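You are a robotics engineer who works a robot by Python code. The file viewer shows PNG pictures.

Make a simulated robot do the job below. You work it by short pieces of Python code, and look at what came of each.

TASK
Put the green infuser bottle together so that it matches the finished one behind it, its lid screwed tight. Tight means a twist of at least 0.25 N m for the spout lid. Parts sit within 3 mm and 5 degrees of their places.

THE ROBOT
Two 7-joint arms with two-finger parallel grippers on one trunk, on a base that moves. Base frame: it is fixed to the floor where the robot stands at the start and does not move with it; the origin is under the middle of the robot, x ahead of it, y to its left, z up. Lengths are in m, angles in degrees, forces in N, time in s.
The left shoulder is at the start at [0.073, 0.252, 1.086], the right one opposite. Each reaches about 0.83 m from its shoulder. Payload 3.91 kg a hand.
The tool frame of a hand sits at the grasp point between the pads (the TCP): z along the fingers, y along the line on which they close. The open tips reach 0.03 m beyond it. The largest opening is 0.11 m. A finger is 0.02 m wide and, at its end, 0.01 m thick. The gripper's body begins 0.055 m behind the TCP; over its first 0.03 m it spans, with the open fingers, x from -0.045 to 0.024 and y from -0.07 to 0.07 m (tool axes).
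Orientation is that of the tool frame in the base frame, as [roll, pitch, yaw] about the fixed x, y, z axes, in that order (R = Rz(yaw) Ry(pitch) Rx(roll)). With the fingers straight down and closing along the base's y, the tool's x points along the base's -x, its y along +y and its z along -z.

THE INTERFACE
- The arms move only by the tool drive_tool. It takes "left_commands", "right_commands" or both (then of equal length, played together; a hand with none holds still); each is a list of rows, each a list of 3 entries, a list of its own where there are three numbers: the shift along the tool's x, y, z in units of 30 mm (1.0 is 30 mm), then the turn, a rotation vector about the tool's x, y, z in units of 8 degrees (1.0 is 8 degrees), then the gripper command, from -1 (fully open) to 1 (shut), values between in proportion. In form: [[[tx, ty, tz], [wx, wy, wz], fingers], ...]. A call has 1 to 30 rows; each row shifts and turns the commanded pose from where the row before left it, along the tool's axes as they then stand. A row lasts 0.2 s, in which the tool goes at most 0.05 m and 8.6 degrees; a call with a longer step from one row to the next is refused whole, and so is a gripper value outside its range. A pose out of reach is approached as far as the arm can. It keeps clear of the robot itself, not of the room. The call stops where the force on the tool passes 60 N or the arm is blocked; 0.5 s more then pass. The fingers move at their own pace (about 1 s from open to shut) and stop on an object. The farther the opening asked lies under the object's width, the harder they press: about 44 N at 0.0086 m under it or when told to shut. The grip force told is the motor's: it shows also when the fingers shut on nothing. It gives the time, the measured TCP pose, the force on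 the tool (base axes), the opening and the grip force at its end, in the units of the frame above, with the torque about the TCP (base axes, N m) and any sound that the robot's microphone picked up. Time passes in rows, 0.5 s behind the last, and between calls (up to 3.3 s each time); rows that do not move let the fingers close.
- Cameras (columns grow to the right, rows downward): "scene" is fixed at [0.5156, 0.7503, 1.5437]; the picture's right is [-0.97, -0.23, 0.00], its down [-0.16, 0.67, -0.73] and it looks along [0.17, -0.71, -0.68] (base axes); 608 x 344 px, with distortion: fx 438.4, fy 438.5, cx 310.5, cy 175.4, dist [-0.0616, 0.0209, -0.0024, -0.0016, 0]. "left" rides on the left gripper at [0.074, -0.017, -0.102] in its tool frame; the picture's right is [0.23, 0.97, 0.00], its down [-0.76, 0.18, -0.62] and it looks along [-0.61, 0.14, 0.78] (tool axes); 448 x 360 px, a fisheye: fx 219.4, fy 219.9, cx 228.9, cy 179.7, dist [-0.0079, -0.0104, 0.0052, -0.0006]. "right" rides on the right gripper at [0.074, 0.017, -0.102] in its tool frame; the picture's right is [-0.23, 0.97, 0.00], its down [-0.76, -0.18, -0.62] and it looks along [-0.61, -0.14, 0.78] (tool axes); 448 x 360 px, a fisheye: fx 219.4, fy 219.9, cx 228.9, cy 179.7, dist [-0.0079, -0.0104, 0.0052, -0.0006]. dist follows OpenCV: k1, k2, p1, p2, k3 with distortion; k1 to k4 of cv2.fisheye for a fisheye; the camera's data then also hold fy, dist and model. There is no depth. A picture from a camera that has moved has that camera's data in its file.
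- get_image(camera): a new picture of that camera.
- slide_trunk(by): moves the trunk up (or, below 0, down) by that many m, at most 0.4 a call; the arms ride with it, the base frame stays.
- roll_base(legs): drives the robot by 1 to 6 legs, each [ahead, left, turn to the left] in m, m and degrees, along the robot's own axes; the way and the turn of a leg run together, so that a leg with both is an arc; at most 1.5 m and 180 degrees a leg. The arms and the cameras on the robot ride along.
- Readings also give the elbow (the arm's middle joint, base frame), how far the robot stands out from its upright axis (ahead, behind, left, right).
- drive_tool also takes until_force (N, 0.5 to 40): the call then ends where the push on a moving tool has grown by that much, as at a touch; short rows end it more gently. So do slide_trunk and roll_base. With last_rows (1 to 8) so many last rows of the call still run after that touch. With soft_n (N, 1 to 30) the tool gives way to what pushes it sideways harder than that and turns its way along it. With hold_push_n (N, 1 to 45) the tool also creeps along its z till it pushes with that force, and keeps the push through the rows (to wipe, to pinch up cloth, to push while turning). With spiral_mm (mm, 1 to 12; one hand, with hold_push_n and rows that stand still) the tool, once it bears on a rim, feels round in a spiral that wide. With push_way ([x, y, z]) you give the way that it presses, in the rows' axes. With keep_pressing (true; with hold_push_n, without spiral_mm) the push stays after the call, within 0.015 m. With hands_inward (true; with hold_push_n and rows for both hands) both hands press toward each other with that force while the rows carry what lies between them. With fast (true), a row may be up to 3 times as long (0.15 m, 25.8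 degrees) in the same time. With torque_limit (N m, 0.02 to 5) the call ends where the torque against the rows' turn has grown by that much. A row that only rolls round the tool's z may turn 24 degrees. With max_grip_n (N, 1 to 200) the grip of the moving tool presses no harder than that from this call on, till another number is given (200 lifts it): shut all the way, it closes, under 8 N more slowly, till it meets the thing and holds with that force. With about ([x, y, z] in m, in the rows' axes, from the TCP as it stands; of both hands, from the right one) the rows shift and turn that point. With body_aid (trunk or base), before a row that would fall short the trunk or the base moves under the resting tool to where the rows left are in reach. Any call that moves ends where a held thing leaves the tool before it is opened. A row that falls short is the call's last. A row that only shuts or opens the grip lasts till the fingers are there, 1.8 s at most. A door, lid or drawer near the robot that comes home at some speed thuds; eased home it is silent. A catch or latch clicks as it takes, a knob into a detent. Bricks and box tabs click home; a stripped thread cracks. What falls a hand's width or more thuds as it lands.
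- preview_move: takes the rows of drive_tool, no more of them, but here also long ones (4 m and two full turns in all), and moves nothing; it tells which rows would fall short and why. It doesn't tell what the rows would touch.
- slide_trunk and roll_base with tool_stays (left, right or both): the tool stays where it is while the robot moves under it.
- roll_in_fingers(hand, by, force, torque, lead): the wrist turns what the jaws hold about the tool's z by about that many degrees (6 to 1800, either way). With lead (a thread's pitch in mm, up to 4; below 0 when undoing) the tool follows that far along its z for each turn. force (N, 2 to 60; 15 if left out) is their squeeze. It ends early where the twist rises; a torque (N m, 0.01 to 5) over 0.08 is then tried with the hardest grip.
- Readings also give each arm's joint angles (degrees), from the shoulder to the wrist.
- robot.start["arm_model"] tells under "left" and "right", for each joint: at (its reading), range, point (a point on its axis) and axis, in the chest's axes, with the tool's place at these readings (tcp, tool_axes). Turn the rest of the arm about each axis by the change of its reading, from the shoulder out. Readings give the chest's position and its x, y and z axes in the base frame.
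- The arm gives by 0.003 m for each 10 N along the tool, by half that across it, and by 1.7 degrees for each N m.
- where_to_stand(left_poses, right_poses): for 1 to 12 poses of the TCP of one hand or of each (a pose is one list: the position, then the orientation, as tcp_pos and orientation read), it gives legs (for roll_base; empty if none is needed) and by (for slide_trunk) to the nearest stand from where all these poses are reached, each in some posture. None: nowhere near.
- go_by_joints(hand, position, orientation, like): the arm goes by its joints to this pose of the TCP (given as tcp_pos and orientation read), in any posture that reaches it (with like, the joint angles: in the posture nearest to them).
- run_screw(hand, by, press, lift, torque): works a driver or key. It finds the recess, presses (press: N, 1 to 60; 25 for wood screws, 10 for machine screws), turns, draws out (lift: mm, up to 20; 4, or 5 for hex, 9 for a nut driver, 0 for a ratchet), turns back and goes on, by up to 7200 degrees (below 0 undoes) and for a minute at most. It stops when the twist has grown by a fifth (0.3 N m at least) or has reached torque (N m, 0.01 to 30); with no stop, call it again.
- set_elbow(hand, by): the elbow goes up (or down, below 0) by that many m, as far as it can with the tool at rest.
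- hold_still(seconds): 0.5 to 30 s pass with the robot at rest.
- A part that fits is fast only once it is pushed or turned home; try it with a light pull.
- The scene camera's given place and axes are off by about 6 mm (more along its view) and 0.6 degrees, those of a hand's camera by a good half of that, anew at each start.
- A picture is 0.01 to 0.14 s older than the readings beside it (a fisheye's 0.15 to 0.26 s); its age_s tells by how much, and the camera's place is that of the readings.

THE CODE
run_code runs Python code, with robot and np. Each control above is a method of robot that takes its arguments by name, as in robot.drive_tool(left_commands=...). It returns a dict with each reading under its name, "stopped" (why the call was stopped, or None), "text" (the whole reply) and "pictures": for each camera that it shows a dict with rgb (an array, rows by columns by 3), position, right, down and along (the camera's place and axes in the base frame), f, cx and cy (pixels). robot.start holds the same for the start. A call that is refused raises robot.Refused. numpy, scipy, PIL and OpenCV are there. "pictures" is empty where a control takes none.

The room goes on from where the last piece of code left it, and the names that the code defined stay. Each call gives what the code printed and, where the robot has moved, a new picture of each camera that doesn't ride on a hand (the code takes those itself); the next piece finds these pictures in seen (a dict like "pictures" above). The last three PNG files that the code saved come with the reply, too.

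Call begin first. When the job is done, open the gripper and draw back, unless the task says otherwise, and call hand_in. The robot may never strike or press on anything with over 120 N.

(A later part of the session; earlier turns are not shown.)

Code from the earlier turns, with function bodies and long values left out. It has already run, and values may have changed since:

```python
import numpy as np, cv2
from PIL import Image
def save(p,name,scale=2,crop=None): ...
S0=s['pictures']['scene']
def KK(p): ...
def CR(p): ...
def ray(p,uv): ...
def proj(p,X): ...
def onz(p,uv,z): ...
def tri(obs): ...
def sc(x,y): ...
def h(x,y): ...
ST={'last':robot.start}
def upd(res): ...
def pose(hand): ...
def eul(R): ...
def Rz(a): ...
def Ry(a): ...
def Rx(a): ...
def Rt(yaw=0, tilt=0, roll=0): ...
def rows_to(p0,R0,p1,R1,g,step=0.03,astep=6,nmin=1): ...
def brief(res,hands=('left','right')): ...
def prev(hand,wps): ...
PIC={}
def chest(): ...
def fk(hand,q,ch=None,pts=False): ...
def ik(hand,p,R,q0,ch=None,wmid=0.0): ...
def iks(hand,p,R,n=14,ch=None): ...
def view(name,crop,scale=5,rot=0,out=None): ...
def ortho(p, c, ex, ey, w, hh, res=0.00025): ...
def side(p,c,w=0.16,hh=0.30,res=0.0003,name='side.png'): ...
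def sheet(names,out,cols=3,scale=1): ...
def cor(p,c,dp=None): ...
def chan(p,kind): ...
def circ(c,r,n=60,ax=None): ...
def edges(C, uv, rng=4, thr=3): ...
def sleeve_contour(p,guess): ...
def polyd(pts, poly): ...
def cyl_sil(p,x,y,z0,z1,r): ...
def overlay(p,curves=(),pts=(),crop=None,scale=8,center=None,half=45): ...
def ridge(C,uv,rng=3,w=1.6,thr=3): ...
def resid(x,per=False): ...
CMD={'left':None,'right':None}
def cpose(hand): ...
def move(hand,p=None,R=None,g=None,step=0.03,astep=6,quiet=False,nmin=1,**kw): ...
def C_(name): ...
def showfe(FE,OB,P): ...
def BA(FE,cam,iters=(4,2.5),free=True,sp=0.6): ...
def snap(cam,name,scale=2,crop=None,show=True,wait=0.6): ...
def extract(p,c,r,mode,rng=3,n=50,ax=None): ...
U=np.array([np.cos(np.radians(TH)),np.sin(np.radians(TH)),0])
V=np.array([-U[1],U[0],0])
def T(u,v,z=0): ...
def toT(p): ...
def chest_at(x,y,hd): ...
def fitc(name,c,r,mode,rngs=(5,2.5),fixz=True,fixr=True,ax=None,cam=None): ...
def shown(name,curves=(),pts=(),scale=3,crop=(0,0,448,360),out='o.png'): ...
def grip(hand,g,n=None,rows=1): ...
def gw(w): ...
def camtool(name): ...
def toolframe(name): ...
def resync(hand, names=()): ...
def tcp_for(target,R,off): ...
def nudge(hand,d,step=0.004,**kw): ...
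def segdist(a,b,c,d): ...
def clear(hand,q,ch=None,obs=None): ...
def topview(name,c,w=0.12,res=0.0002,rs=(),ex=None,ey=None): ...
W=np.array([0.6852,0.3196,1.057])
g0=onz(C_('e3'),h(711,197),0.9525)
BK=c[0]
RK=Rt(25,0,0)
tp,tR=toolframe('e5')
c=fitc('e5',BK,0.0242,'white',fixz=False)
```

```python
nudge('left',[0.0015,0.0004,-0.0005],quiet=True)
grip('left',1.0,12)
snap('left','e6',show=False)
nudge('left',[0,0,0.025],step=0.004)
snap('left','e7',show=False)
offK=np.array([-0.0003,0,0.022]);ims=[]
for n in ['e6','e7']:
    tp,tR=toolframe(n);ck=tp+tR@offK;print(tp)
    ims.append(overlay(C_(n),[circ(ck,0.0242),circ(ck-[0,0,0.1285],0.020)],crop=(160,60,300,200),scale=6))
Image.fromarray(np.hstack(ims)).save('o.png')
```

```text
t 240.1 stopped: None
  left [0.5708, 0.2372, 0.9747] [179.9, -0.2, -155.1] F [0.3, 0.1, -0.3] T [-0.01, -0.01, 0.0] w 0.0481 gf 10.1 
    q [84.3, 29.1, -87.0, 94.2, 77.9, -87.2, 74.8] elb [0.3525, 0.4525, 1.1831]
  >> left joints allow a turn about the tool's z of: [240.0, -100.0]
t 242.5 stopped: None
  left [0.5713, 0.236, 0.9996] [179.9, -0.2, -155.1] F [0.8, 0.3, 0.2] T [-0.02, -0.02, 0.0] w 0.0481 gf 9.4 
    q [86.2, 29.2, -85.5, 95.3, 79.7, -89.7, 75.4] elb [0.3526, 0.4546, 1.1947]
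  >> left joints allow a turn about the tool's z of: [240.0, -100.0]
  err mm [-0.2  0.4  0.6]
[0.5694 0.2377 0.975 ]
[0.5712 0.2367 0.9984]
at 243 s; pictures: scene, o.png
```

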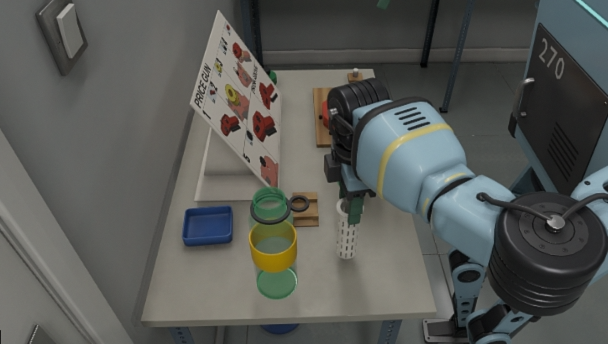

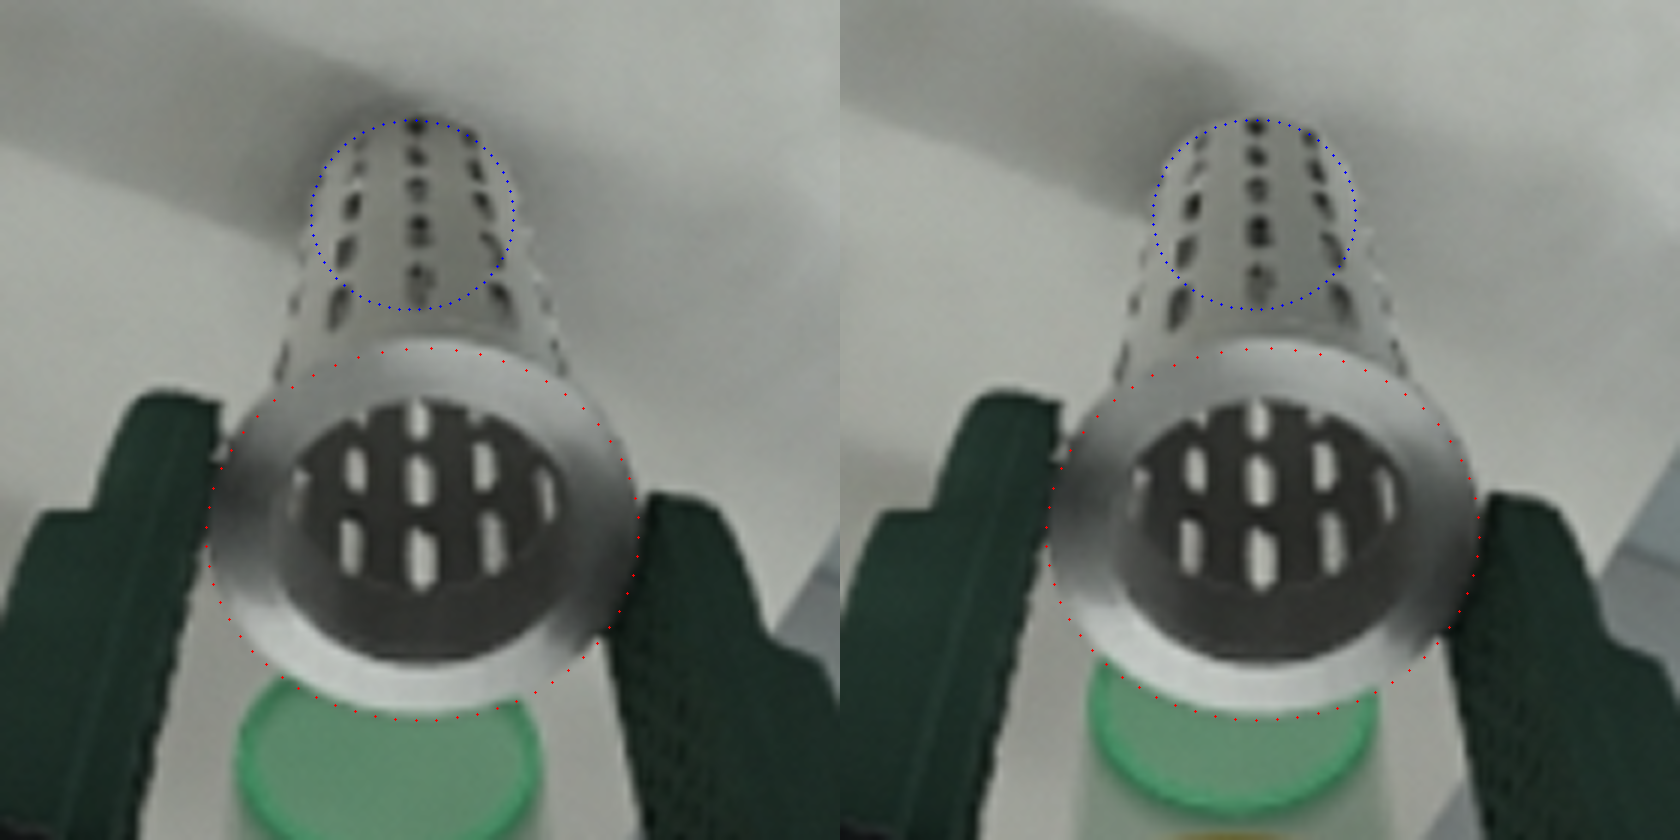

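```python
RK2=Rt(15.3,0,0)
r_=prev('left',[([0.575,0.24,1.225],RK),([0.6852,0.3196,1.225],RK2),([0.6852,0.3196,1.09],RK2)])
if 'every row' in r_['text']:
    move('left',[0.575,0.24,1.225],RK,step=0.015)
    move('left',[0.6852,0.3196,1.225],RK2,step=0.012)
    snap('left','e8',show=False);tp,tR=toolframe('e8');offK=np.array([0.0003,0,0.0225]);ck=tp+tR@offK;cb=tp+tR@(offK+[0,0,0.1285]);print(tp,cb)
    Image.fromarray(overlay(C_('e8'),[circ(W,0.0248),circ(cb,0.020),circ(W-[0,0,0.021],0.032)],crop=(180,40,280,140),scale=10)).save('o.png')
    snap('scene','S8',7,(220,100,340,260),wait=0)
```

```text
7 rows: every row is in reach
t 246.7 stopped: None
  left [0.5735, 0.2406, 1.2242] [179.9, -0.2, -155.1] F [0.0, 0.2, -0.3] T [0.0, 0.01, -0.01] w 0.0481 gf 9.9 
    q [112.7, 27.4, -83.5, 88.8, 103.1, -103.3, 73.4] elb [0.3571, 0.4427, 1.3374]
  >> left joints allow a turn about the tool's z of: [240.0, -100.0]
  err mm [-1.5  0.6 -0.8]
t 249.6 stopped: None
  left [0.6832, 0.3216, 1.2244] [-180.0, 0.3, -164.9] F [0.2, 0.6, 0.0] T [0.0, -0.03, -0.01] w 0.0481 gf 9.5 
    q [111.8, 16.2, -86.3, 49.3, 95.2, -103.9, 34.1] elb [0.3912, 0.3898, 1.3352]
  >> left joints allow a turn about the tool's z of: [200.0, -140.0]
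  err mm [-2.   2.  -0.6]
[0.6828 0.3206 1.2242] [0.6835 0.3208 1.0732]
at 250 s; pictures: scene, o.png, S8.png
```

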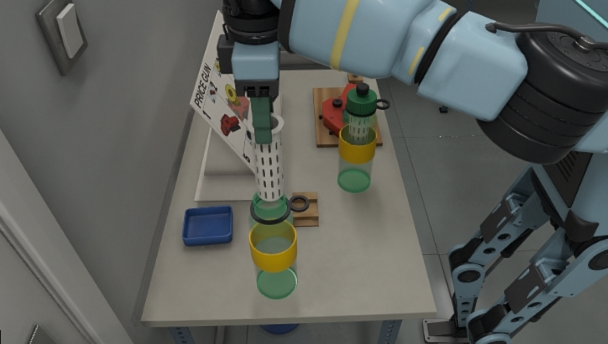

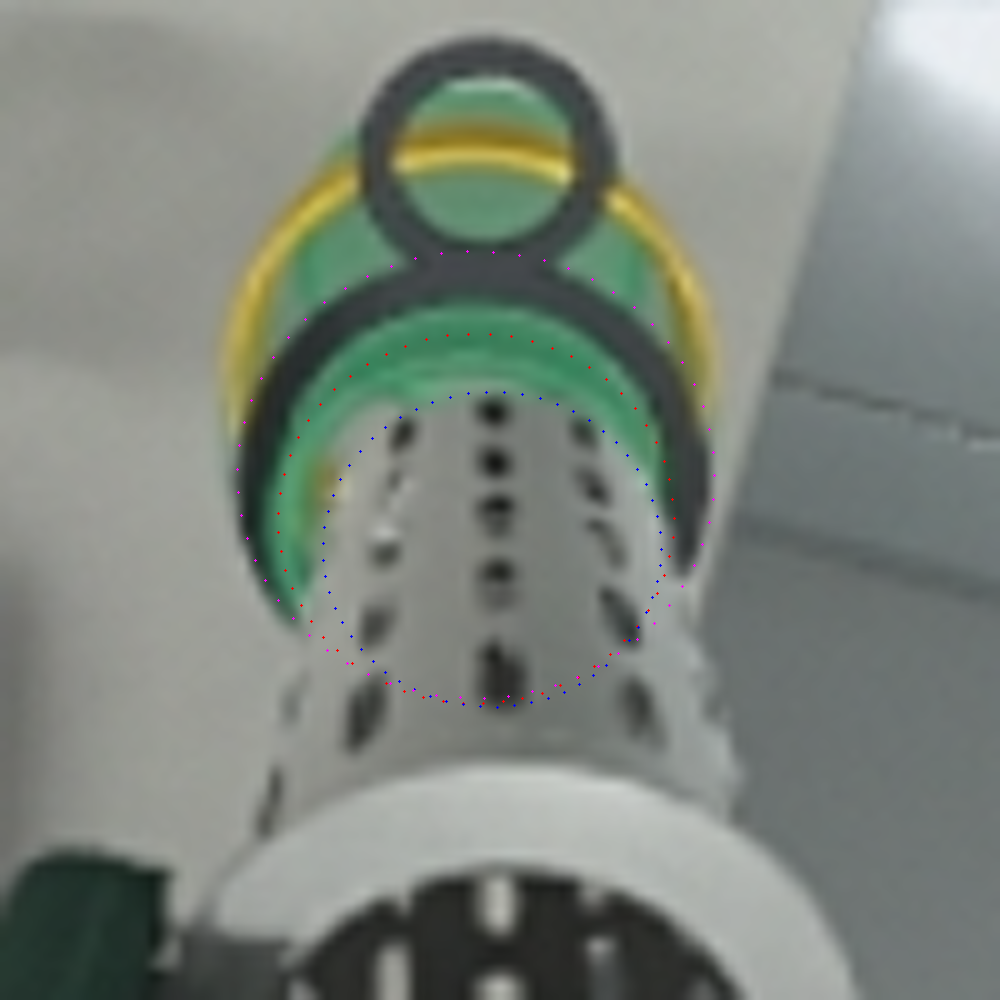

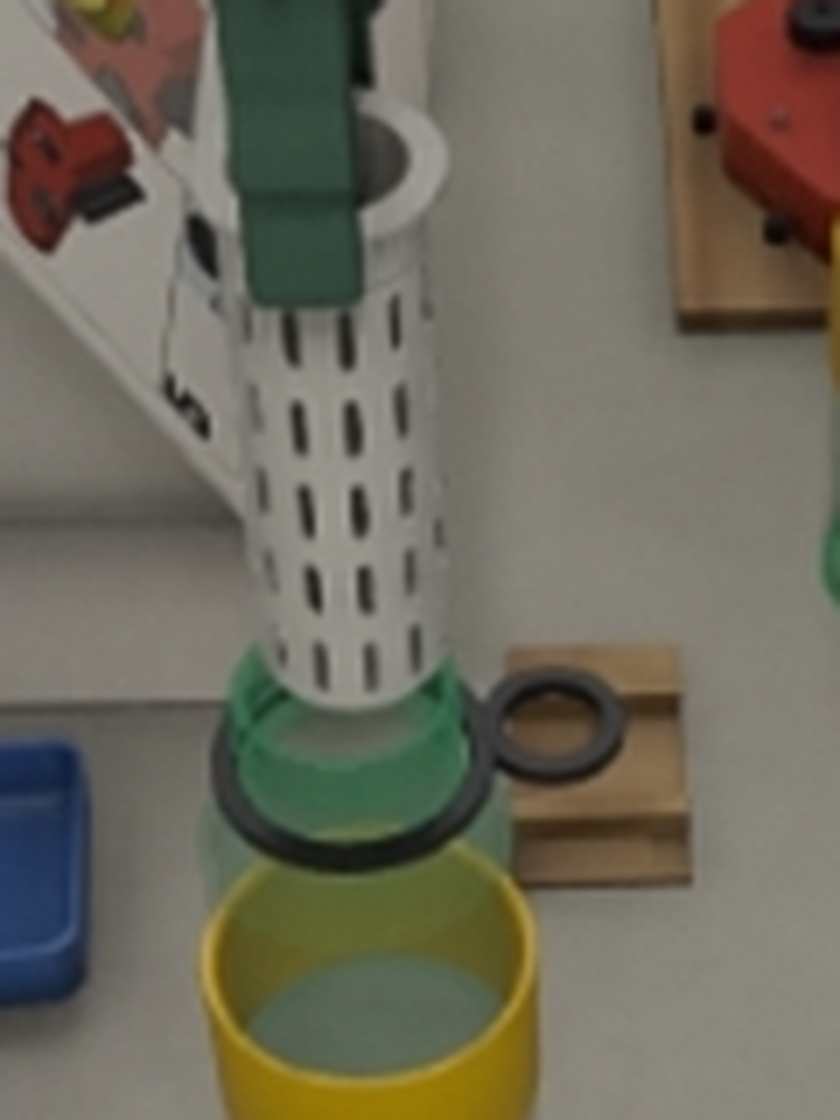

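```python
nudge('left',[0.0018,-0.0016,-0.012],step=0.002,until_force=2)
snap('left','e9',show=False);tp,tR=toolframe('e9');cb=tp+tR@(offK+[0,0,0.1285]);print(tp,cb)
snap('scene','S9',show=False,wait=0)
Image.fromarray(np.hstack([overlay(C_('e9'),[circ(W,0.0248),circ(cb,0.020),circ(W-[0,0,0.021],0.032)],crop=(190,50,270,130),scale=10),overlay(PIC['S9'],crop=(245,175,295,225),scale=16)])).save('o.png')
```

```text
t 251.9 stopped: None
  left [0.6848, 0.3203, 1.2123] [-179.9, -0.1, -164.9] F [1.1, 0.2, -0.6] T [0.03, -0.04, -0.02] w 0.0481 gf 10.2 
    q [110.7, 15.9, -86.4, 49.0, 94.7, -103.4, 34.1] elb [0.3924, 0.3888, 1.329]
  >> left joints allow a turn about the tool's z of: [200.0, -140.0]
  err mm [-2.2  2.3 -0.7]
[0.6851 0.3207 1.2128] [0.6845 0.3205 1.0618]
at 253 s; pictures: scene, o.png
```

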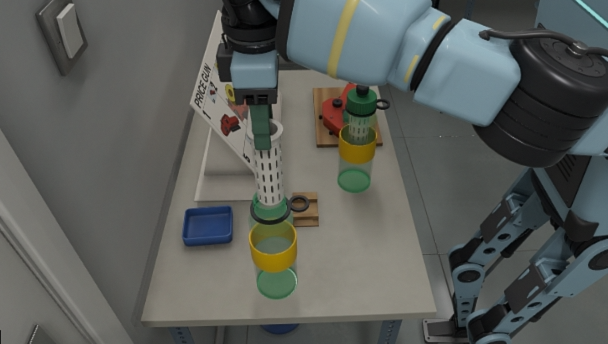

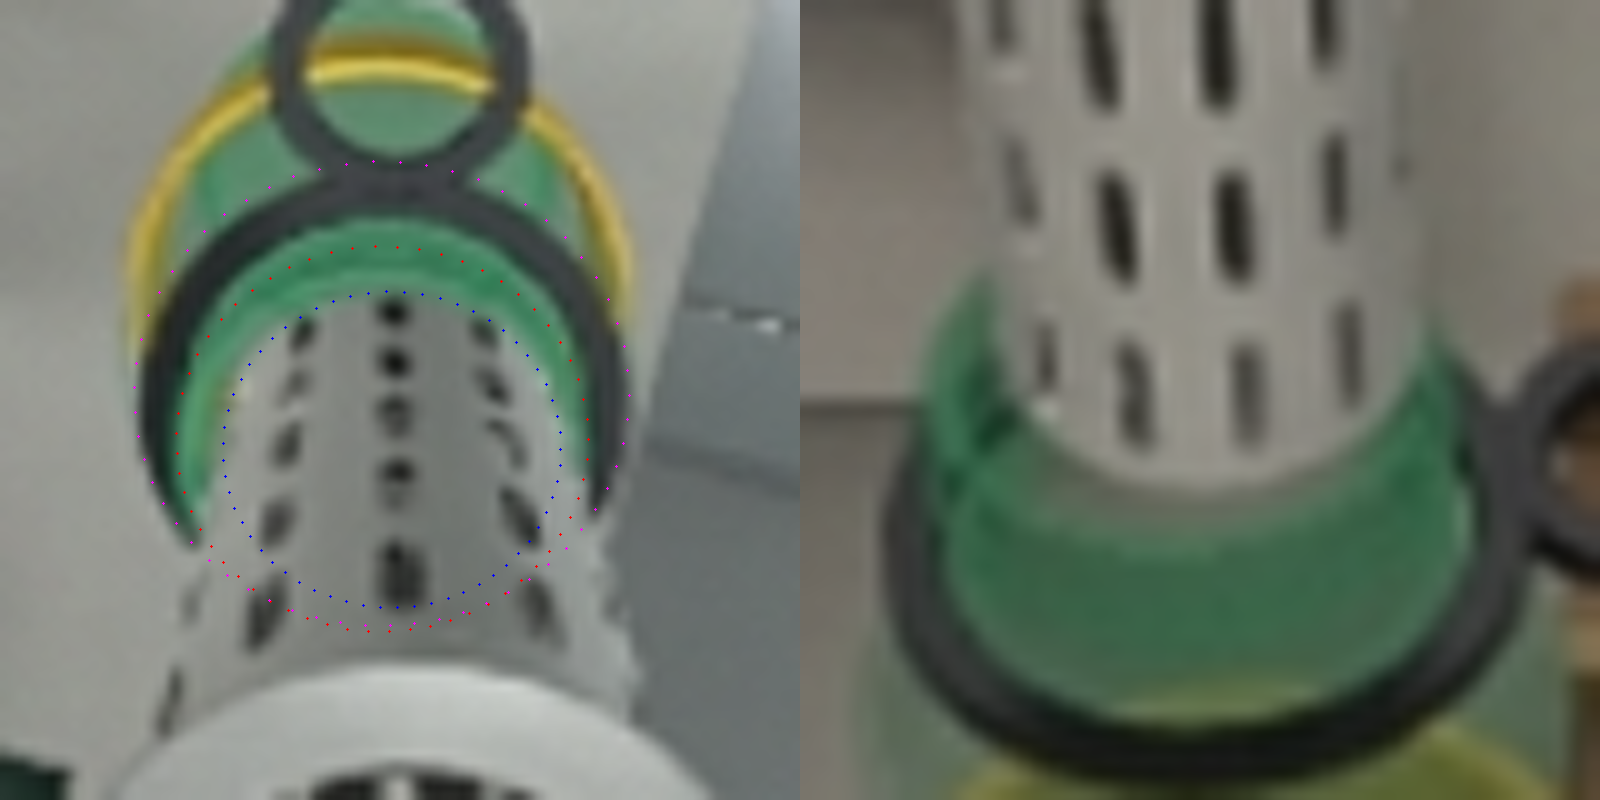

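```python
nudge('left',0.0014*U-0.0012*V,quiet=True)
res=nudge('left',[0,0,-0.016],step=0.0008,until_force=1.5)
snap('left','e10',show=False);tp,tR=toolframe('e10');cb=tp+tR@(offK+[0,0,0.1285]);print(tp,cb)
snap('scene','S10',show=False,wait=0)
Image.fromarray(np.hstack([overlay(C_('e10'),[circ(W,0.0248),circ(cb,0.020),circ(W-[0,0,0.021],0.032)],crop=(190,50,270,130),scale=10),overlay(PIC['S10'],crop=(245,175,295,225),scale=16)])).save('o.png')
```

```text
t 257.7 stopped: None
  left [0.6866, 0.3197, 1.1974] [-179.9, -0.1, -164.9] F [0.5, -0.4, 0.2] T [0.01, -0.02, 0.03] w 0.0481 gf 10.0 
    q [109.1, 16.1, -86.3, 49.8, 93.9, -102.1, 34.4] elb [0.3938, 0.3909, 1.3223]
  >> left joints allow a turn about the tool's z of: [200.0, -140.0]
  err mm [-2.1  2.5  0.4]
[0.6868 0.3205 1.1969] [0.6863 0.3203 1.0459]
at 258 s; pictures: scene, o.png
```

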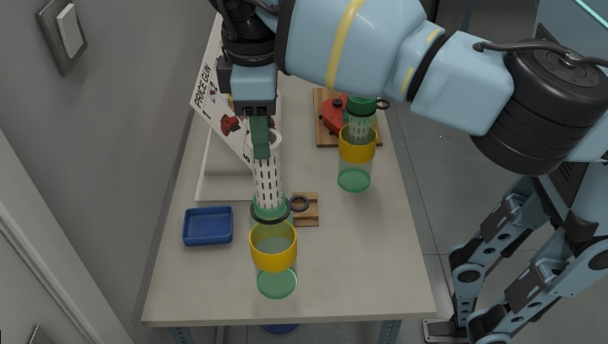

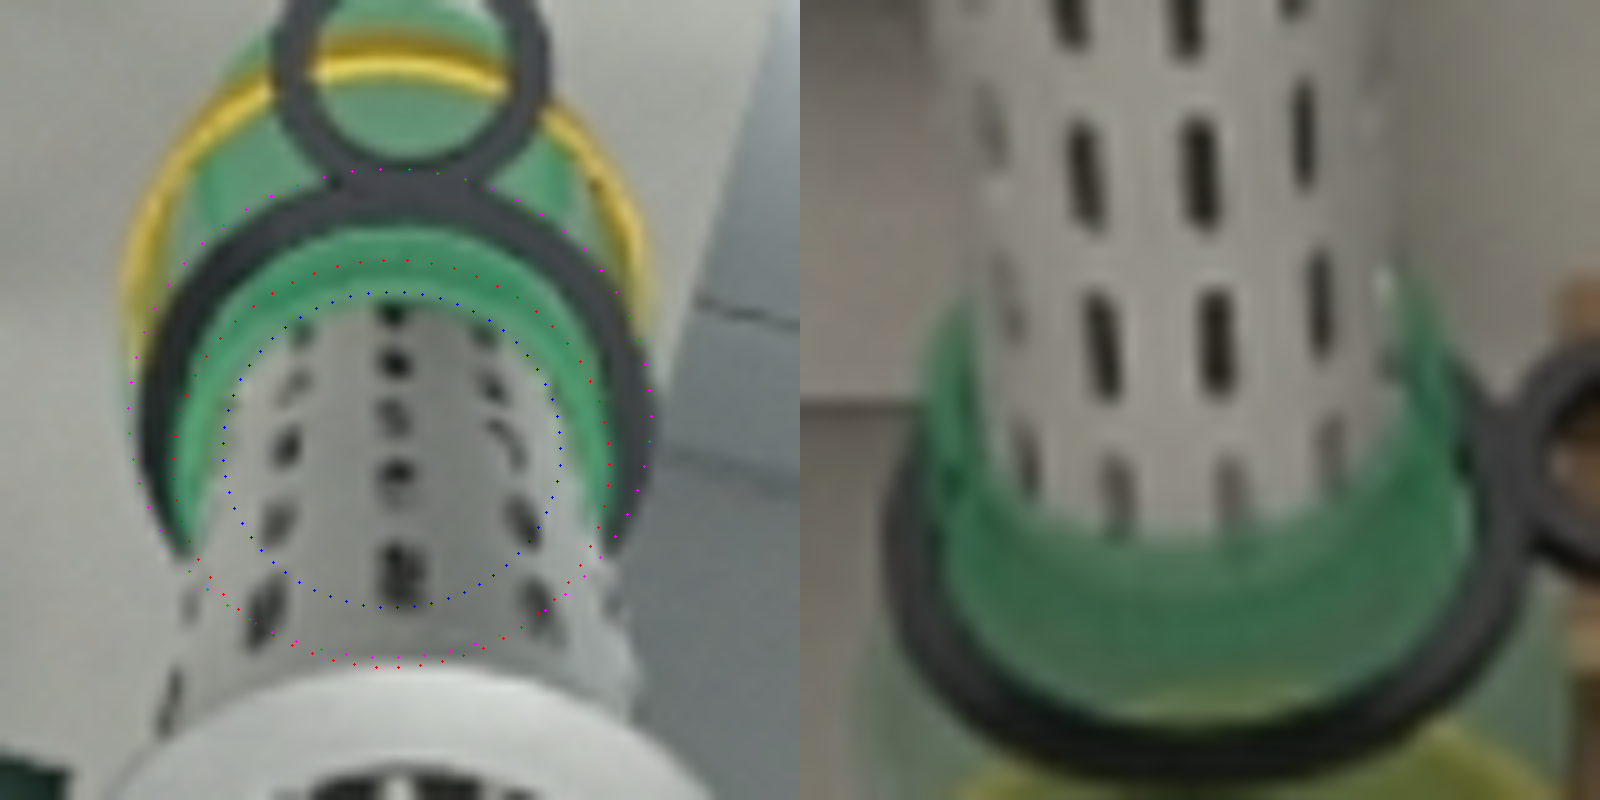

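```python
res=nudge('left',[-0.0007,0.0,-0.095],step=0.0035,until_force=2)
snap('left','e11',show=False);tp,tR=toolframe('e11');ck=tp+tR@offK;print(tp,ck)
snap('scene','S11',show=False,wait=0)
Image.fromarray(np.hstack([overlay(C_('e11'),[circ(W,0.0248),circ(ck,0.0242),circ(W-[0,0,0.021],0.032)],crop=(160,60,300,200),scale=6),overlay(PIC['S11'],crop=(220,160,340,300),scale=6)])).save('o.png')
```

```text
t 264.3 stopped: None
  left [0.6873, 0.319, 1.1009] [-179.9, -0.1, -164.9] F [-0.5, 0.3, 0.7] T [0.02, 0.01, -0.01] w 0.0481 gf 10.2 
    q [100.9, 18.9, -88.8, 56.0, 91.2, -93.3, 37.1] elb [0.3913, 0.4072, 1.2706]
  >> left joints allow a turn about the tool's z of: [210.0, -130.0]
  err mm [-0.7  1.8 -1.1]
[0.6869 0.3197 1.1012] [0.6866 0.3196 1.0787]
at 265 s; pictures: scene, o.png
```

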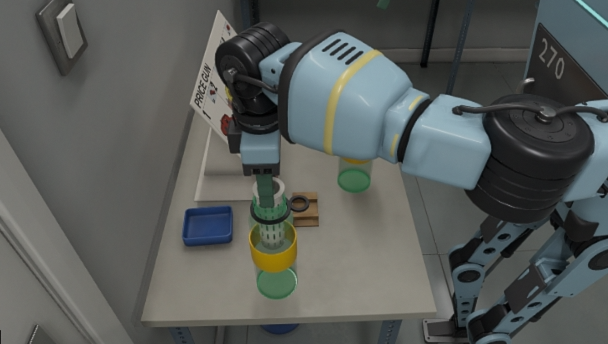

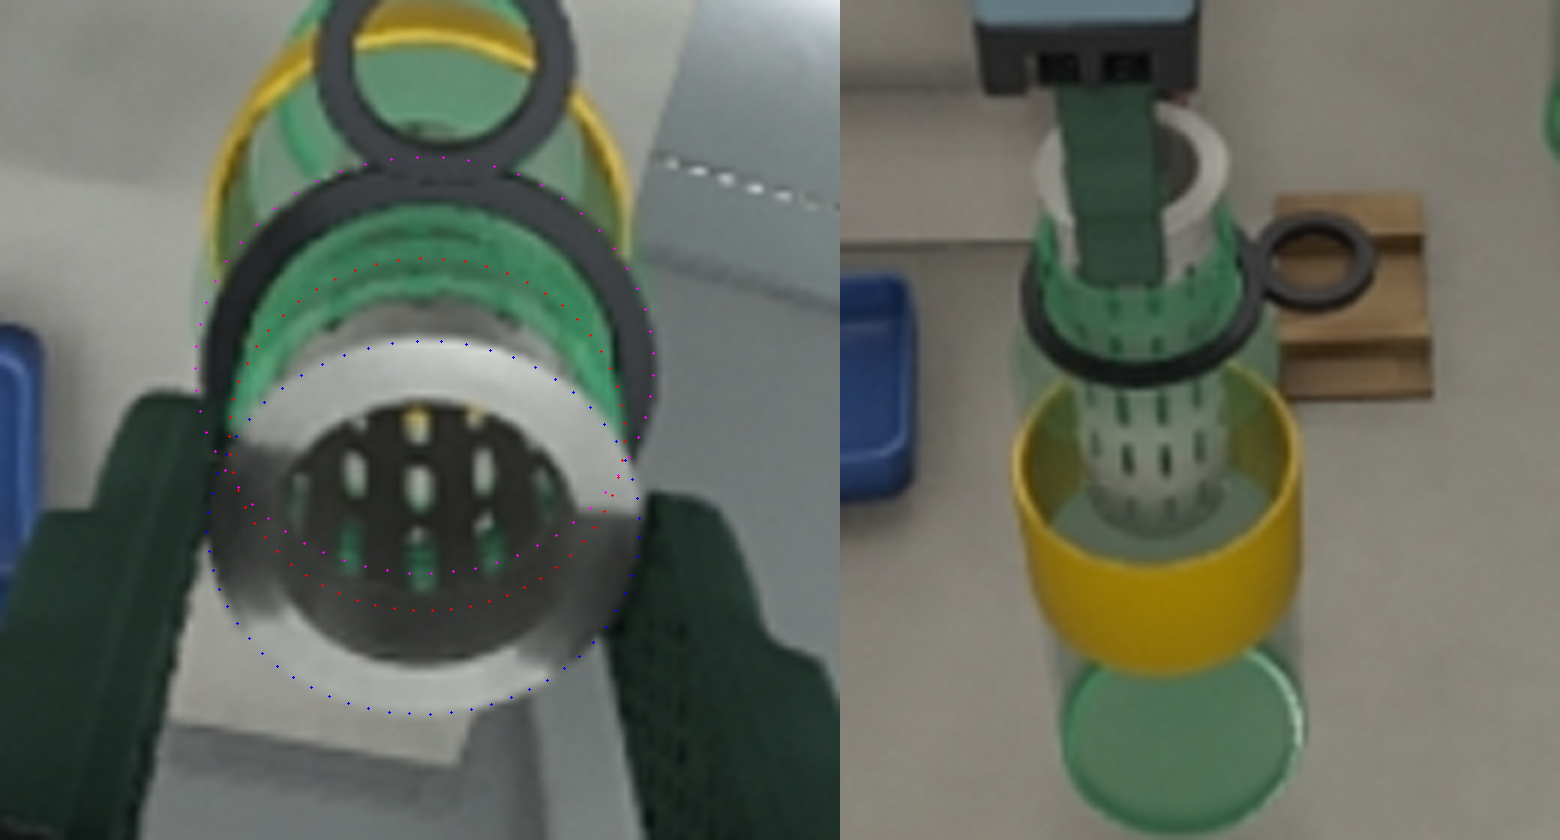

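```python
res=nudge('left',[-0.0005,0.0004,-0.022],step=0.0009,until_force=2.5)
snap('left','e12',show=False);tp,tR=toolframe('e12');ck=tp+tR@offK;print(tp,ck)
snap('scene','S12',show=False,wait=0)
Image.fromarray(np.hstack([overlay(C_('e12'),[circ(W,0.0248),circ(ck,0.0242),circ(W-[0,0,0.021],0.032)],crop=(160,60,300,200),scale=6),overlay(PIC['S12'],crop=(220,160,340,300),scale=6)])).save('o.png')
```

```text
t 269.0 stopped: stopped in row 18 (left hand): the force on the tool changed by as much as was asked; the commanded pose now lies on the row's line, as far along as the tool got
  left [0.6883, 0.3192, 1.0885] [-179.9, -0.1, -164.9] F [0.3, 0.5, -0.4] T [-0.03, 0.01, 0.03] w 0.0481 gf 10.6 
    q [99.6, 19.0, -88.8, 56.2, 90.3, -92.3, 37.2] elb [0.3945, 0.409, 1.2667]
  >> left joints allow a turn about the tool's z of: [210.0, -130.0]
  >> stopped in row 18 (left hand): the force on the tool changed by as much as was asked; the commanded pose now lies on the row's line, as far along as the tool got
  err mm [0.8 1.6 8.5]
[0.6875 0.319  1.0887] [0.6872 0.3189 1.0662]
at 270 s; pictures: scene, o.png
```

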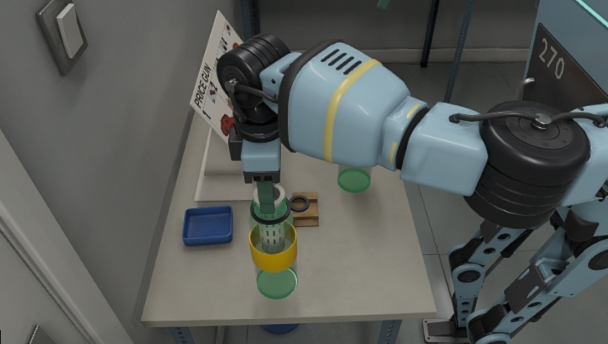

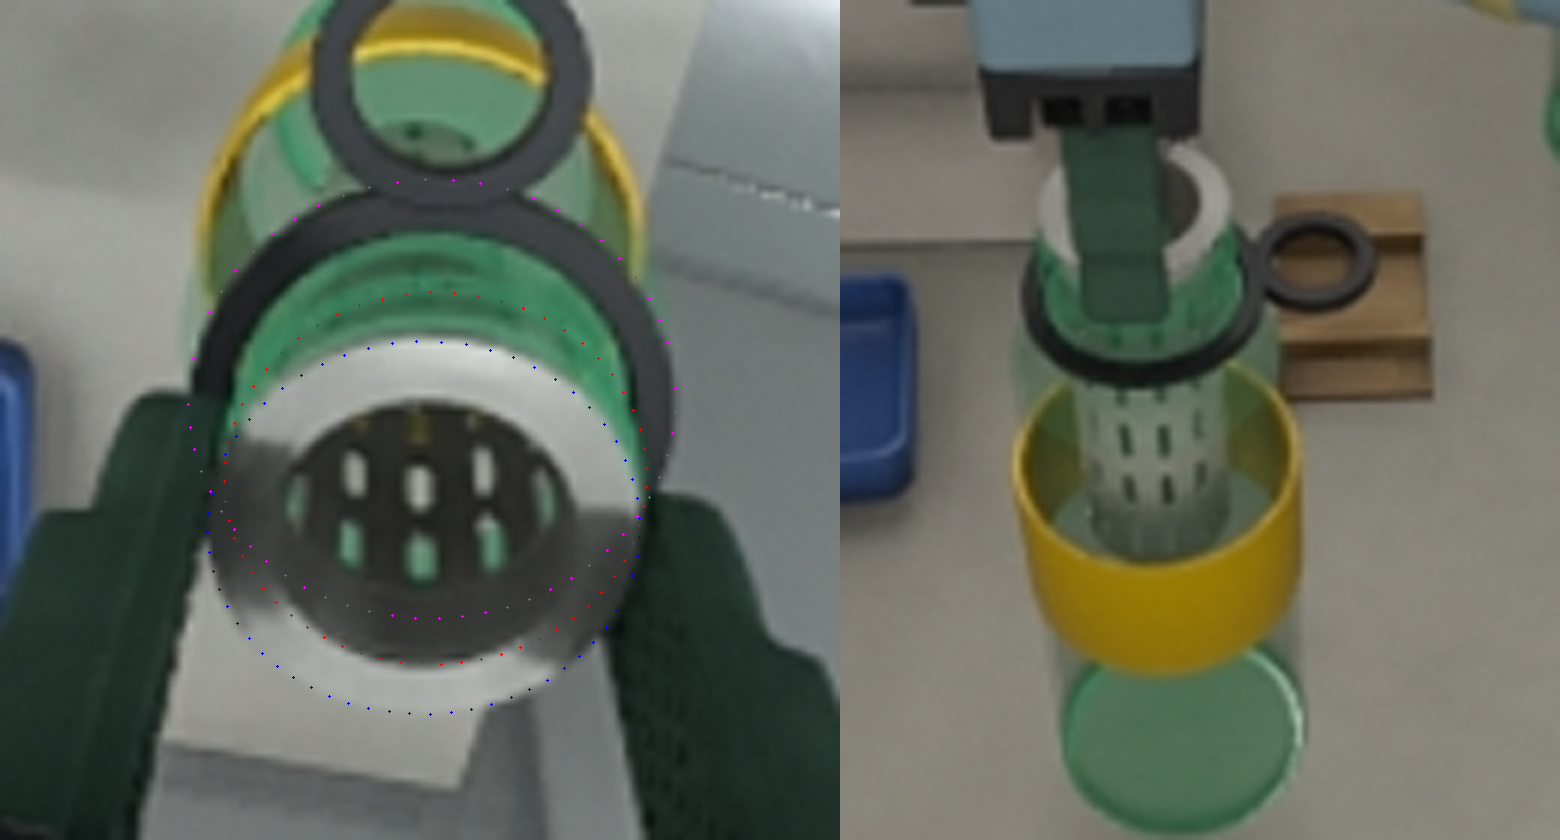

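```python
nudge('left',[-0.0005,0.0005,0.0008],quiet=True)
grip('left',gw(0.060),rows=3);grip('left',gw(0.08))
nudge('left',[0,0,0.04],step=0.01)
snap('left','e13',show=False);snap('scene','S13',show=False,wait=0)
print(fitc('e13',W+[0,0,0.003],0.0242,'white',fixz=False)[:3])
Image.fromarray(np.hstack([overlay(C_('e13'),[circ(W+[0,0,0.003],0.0242),circ(W-[0,0,0.021],0.032)],crop=(160,40,300,180),scale=6),overlay(PIC['S13'],crop=(220,160,340,300),scale=6)])).save('o.png')
```

```text
t 271.1 stopped: None
  left [0.686, 0.3189, 1.0882] [-179.9, -0.1, -164.9] F [-0.6, 1.2, -0.1] T [0.0, 0.0, 0.01] w 0.0598 gf 0.1 
    q [99.6, 19.2, -88.8, 56.7, 90.3, -92.3, 37.5] elb [0.3917, 0.4093, 1.2651]
  >> left joints allow a turn about the tool's z of: [210.0, -130.0]
t 271.7 stopped: None
  left [0.686, 0.319, 1.0883] [-179.9, -0.1, -164.9] F [-0.4, 0.3, 0.0] T [-0.02, 0.0, -0.01] w 0.0799 gf 0.0 
    q [99.6, 19.2, -88.8, 56.7, 90.3, -92.3, 37.5] elb [0.3917, 0.4093, 1.2651]
  >> left joints allow a turn about the tool's z of: [210.0, -130.0]
t 273.2 stopped: None
  left [0.6862, 0.3188, 1.1294] [-179.9, -0.1, -164.9] F [-0.3, 0.4, 0.1] T [0.04, 0.02, -0.01] w 0.0799 gf 0.0 
    q [102.7, 18.8, -86.9, 55.8, 91.2, -96.3, 37.2] elb [0.3931, 0.4041, 1.2833]
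  >> left joints allow a turn about the tool's z of: [210.0, -130.0]
  err mm [-1.5 -1.   0.1]
(array([0.6865, 0.319 , 1.0616]), 0.0242, 0.15)
at 274 s; pictures: scene, o.png
```

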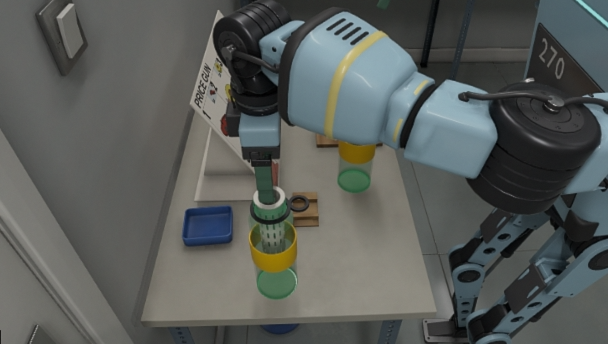

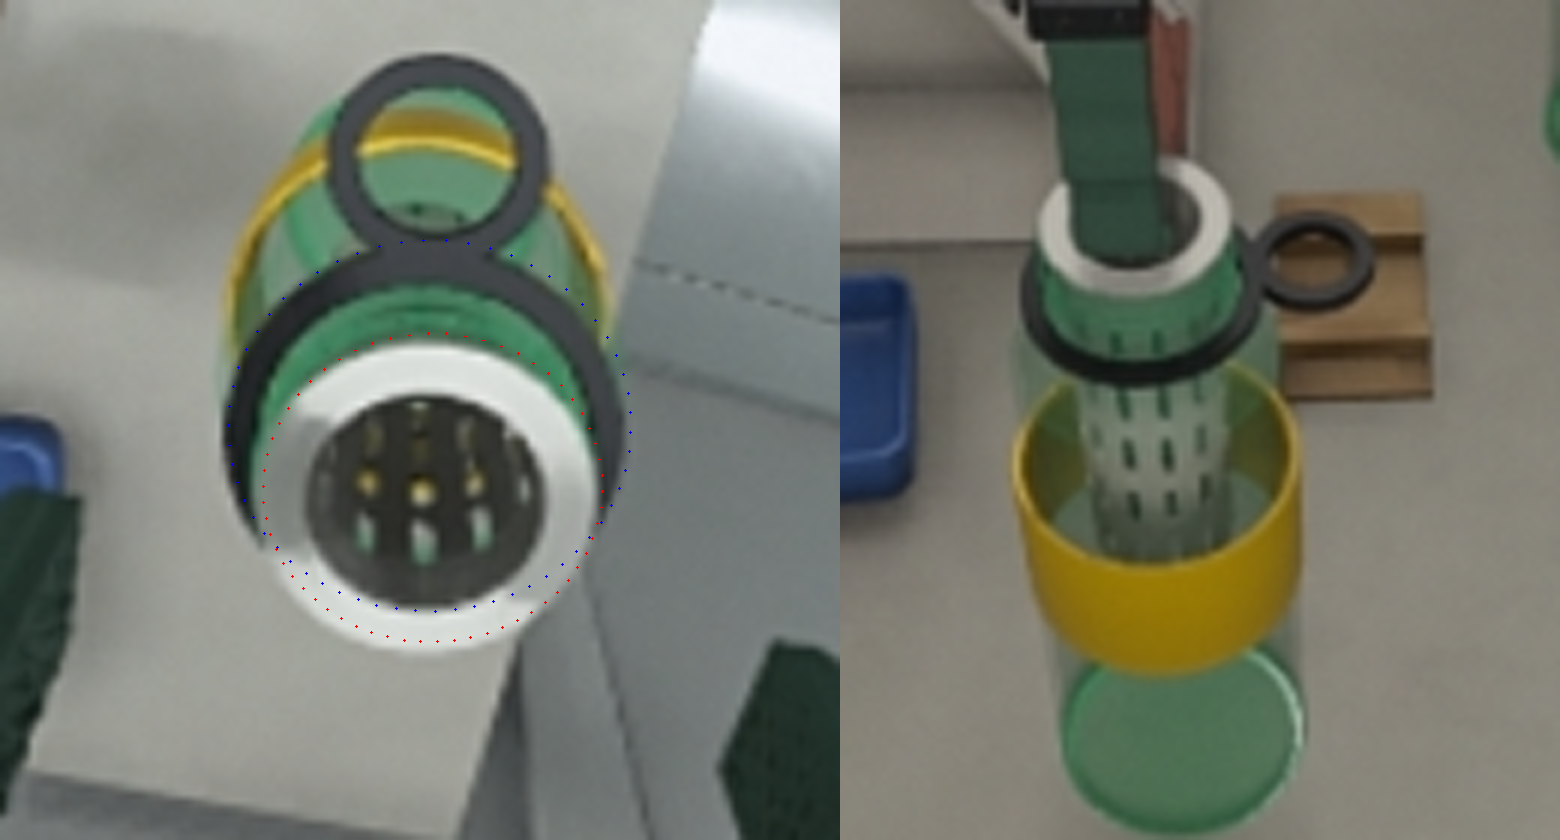

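```python
W=np.array([0.686,0.3194,1.057])
def hv(a): return np.array([np.cos(np.radians(a)),np.sin(np.radians(a)),0])
move('left',[0.62,0.36,1.16],Rt(-10,25,0),g=-1,quiet=True)
move('left',np.r_[W[:2],1.07]-0.085*hv(-35),Rt(-35,62,0),step=0.02)
snap('left','f1',2)
a=side(C_('f1'),np.r_[W[:2],1.0],w=0.14,hh=0.2,res=0.0002,name=None);b=side(C_('l7'),[0.5886,0.0145,1.0],w=0.14,hh=0.2,res=0.0002,name=None)
Image.fromarray(np.hstack([a,b])).save('side.png')
```

```text
t 277.3 stopped: None
  left [0.6156, 0.3682, 1.0697] [-179.9, 62.0, 145.0] F [0.0, -0.3, -1.0] T [0.0, 0.01, -0.02] w 0.1098 gf 0.1 
    q [73.4, 62.6, -75.0, 102.6, 100.8, -25.8, -26.4] elb [0.1888, 0.5621, 1.1889]
  >> left joints allow a turn about the tool's z of: [140.0, -240.0]
  err mm [-0.8  0.  -0.3]
at 278 s; pictures: scene, f1.png, side.png
```

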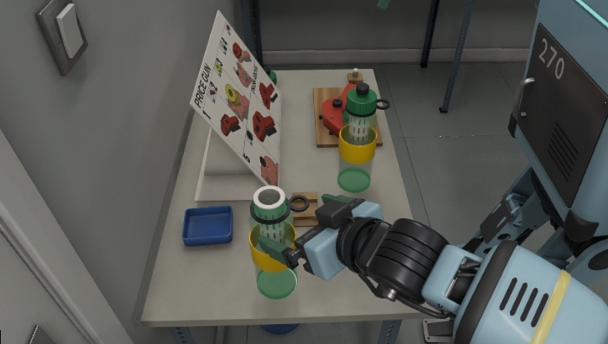

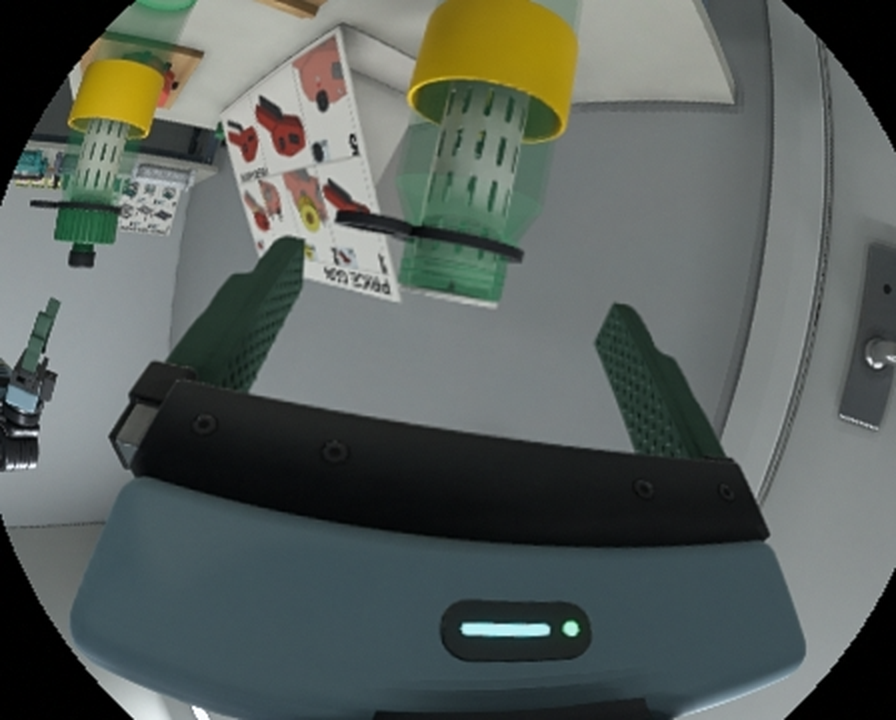

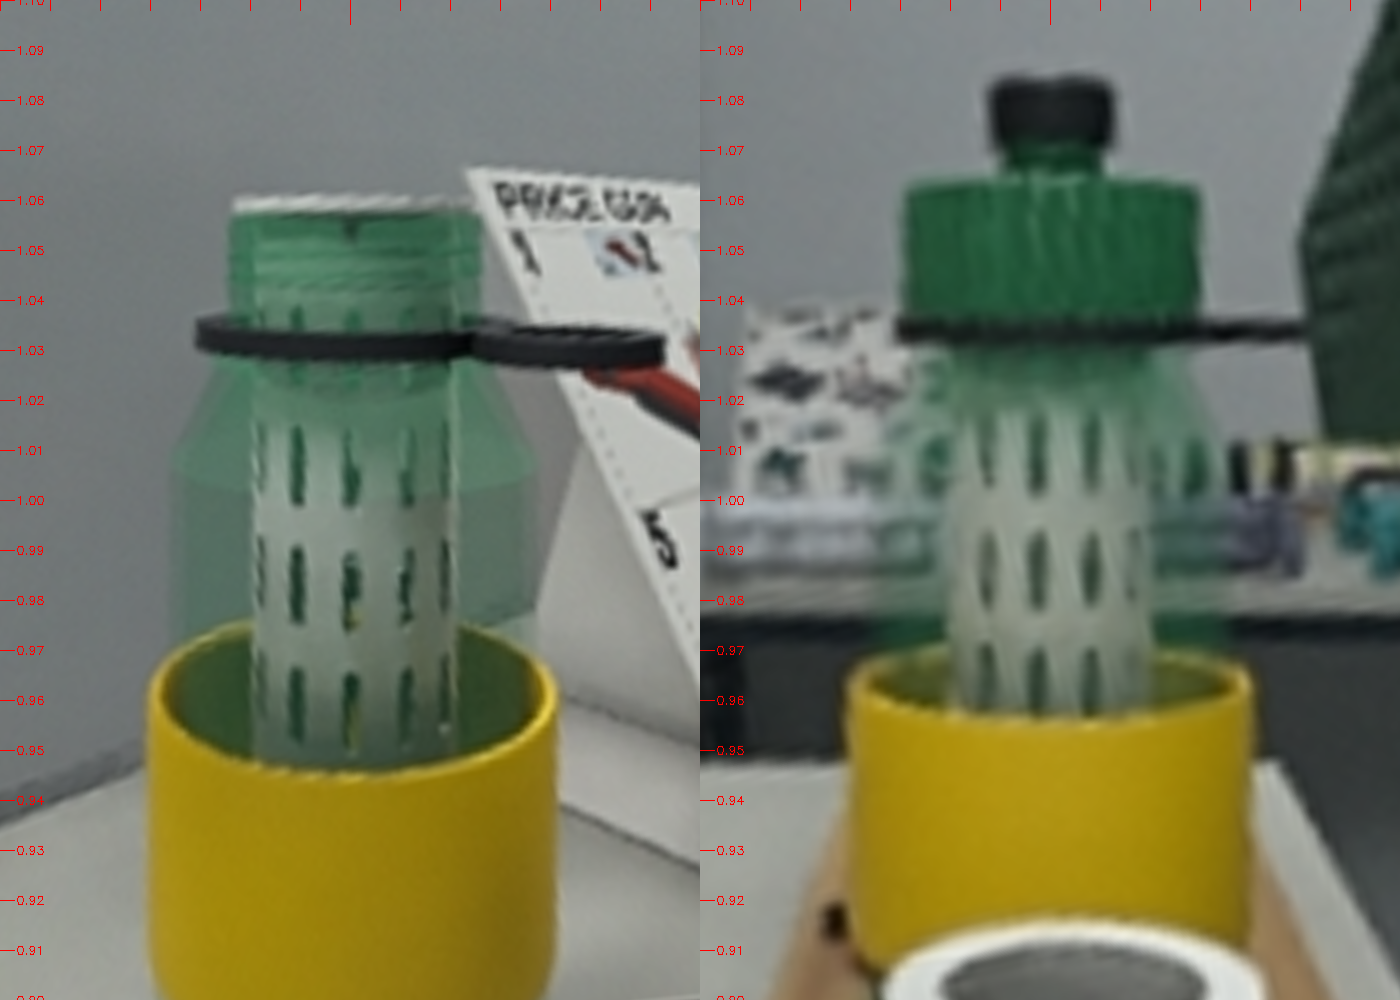

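```python
move('left',[0.52,0.42,1.15],Rt(-20,50,0),quiet=True)
move('left',[0.45,0.42,1.26],Rt(0,35,0))
CMD['right']=None
move('right',pose('right')[0]+[0,0,0.07],quiet=True)
bx,by,bh=ST['last']['robot x, y, heading'];print(toT([bx,by,0]))
res=upd(robot.roll_base(legs=[[0.02,-0.31,0]]));brief(res);print(res['robot x, y, heading'],res['stands out'])
CMD['left']=None;CMD['right']=None
res=upd(robot.slide_trunk(by=-0.08));brief(res);print(res['chest position'])
snap('right','r3',2);
```

```text
t 280.8 stopped: None
  left [0.4488, 0.4178, 1.2606] [179.8, 35.3, -179.8] F [0.7, -0.3, -1.0] T [0.02, -0.01, 0.03] w 0.1098 gf 0.1 
    q [104.1, 77.0, -63.6, 128.2, 89.7, -86.4, 37.2] elb [0.1122, 0.5794, 1.2778]
  >> left joints allow a turn about the tool's z of: [210.0, -130.0]
  err mm [-1.2 -2.2  0.6]
[-0.3058 -0.2447  0.    ]
t 285.1 stopped: None
  left [0.5505, 0.1203, 1.2597] [179.6, 35.2, -179.6] F [-0.2, -0.3, 0.2] T [0.01, 0.04, -0.02] w 0.1098 gf 0.1 
    q [103.9, 77.0, -63.8, 128.1, 89.6, -86.2, 37.2] elb [0.2111, 0.2779, 1.2833]
  right [0.6954, -0.5389, 1.2619] [179.5, 20.7, -164.1] F [0.8, 0.3, -0.7] T [0.02, 0.01, 0.01] w 0.1098 gf 0.0 
    q [91.0, 69.7, -43.9, 125.5, -85.5, 111.2, -127.5] elb [0.5471, -0.7949, 1.262]
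[0.2607, -0.3012, 15.7] [0.43, 0.28, 0.641, 0.635]
t 286.6 stopped: None
  left [0.5476, 0.1211, 1.1801] [179.7, 35.5, -179.3] F [0.8, -0.6, -0.3] T [-0.02, 0.01, -0.01] w 0.1098 gf 0.1 
    q [87.9, 76.1, -24.0, 135.7, 91.7, -96.9, 40.4] elb [0.2522, 0.2937, 1.1578]
  right [0.6936, -0.5396, 1.1823] [179.6, 20.7, -164.0] F [-0.2, 0.2, 1.1] T [-0.01, 0.0, -0.01] w 0.1098 gf 0.1 
    q [98.9, 71.9, -30.4, 132.8, -79.3, 115.5, -122.5] elb [0.5798, -0.7922, 1.1692]
[0.2954, -0.2896, 1.1798]
at 287 s; pictures: scene, r3.png
```

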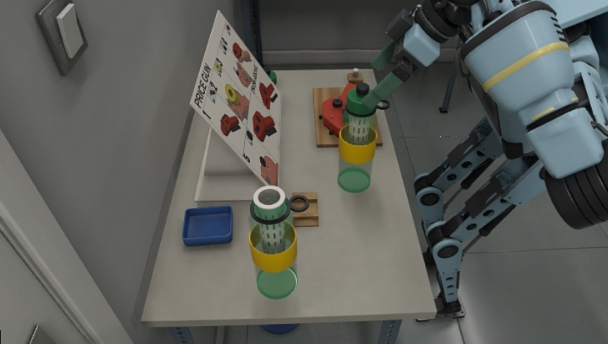

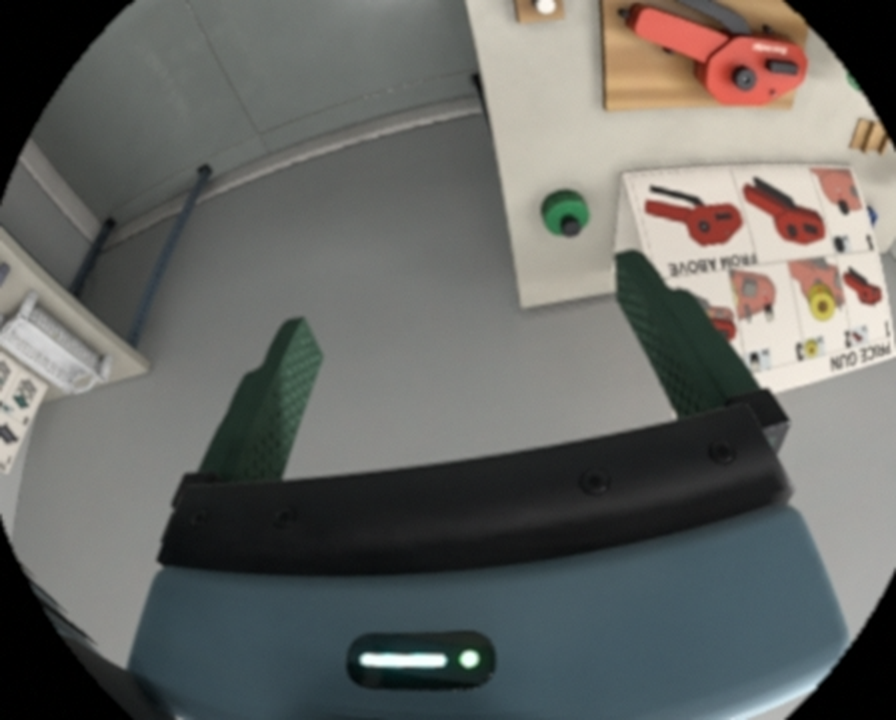

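```python
CMD['left']=None;CMD['right']=None
move('left',pose('left')[0]+[-0.02,0.02,0.07],quiet=True)
LD=onz(PIC['r3'],h(567,215),0.849);print('lid',LD,toT(LD),'sign corner',toT(onz(PIC['r3'],h(622,172),0.825)),'table corner',toT(onz(PIC['r3'],h(521,307),0.823)))
iks('right',[0.885,-0.35,0.98],Rt(15,0,0),6)
prev('right',[([0.80,-0.42,1.10],Rt(15,10,0)),([0.875,-0.36,0.98],Rt(15,0,0)),([0.893,-0.345,0.865],Rt(15,0,0))])
```

```text
lid [ 0.9147 -0.3627  0.849 ] [ 0.3306 -0.7901  0.849 ] sign corner [ 0.2935 -0.7115  0.825 ] table corner [ 0.5347 -0.8622  0.823 ]
[ 118.   33.  -98.   79.  -85.   86. -135.] margin 29 elbow [ 0.7071 -0.6013  1.1909]
[116.  34. -94.  79.  93. -87.  45.] margin 28 elbow [ 0.7073 -0.6021  1.1825]
7 rows: every row is in reach
at 288 s; pictures: scene
```

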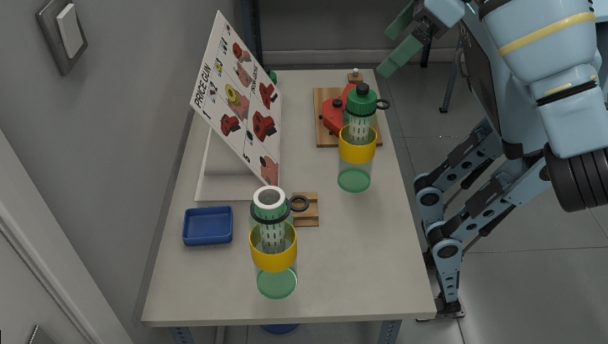

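```python
move('right',[0.81,-0.44,1.10],Rt(15,10,0),quiet=True);snap('right','r4',show=False)
move('right',[0.86,-0.39,0.97],Rt(15,35,0),quiet=True);snap('right','r5',show=False)
move('right',[0.905,-0.375,0.97],Rt(15,0,0));snap('right','r6',show=False)
for i,a in enumerate([85,170,250]):
    move('right',[0.905,-0.375,0.99],Rt(15,0,a),astep=8,quiet=True);snap('right','r%d'%(7+i),show=False)
move('right',[0.905,-0.375,0.99],Rt(15,0,125),astep=8,quiet=True)
move('right',[0.905,-0.375,0.99],Rt(15,0,0),astep=8,quiet=True)
sheet(['r4','r5','r6','r7','r8','r9'],'sh.png',3,1.4)
```

```text
t 294.5 stopped: None
  right [0.9034, -0.3736, 0.9721] [-180.0, -0.3, -164.7] F [0.1, 0.1, 0.7] T [0.0, 0.02, 0.01] w 0.1098 gf 0.1 
    q [105.1, 34.3, -77.5, 74.9, -98.5, 96.0, -140.3] elb [0.7015, -0.6079, 1.1358]
  >> right joints allow a turn about the tool's z of: [320.0, -30.0]
  err mm [-1.6  1.4  2.1]
at 312 s; pictures: scene, sh.png
```

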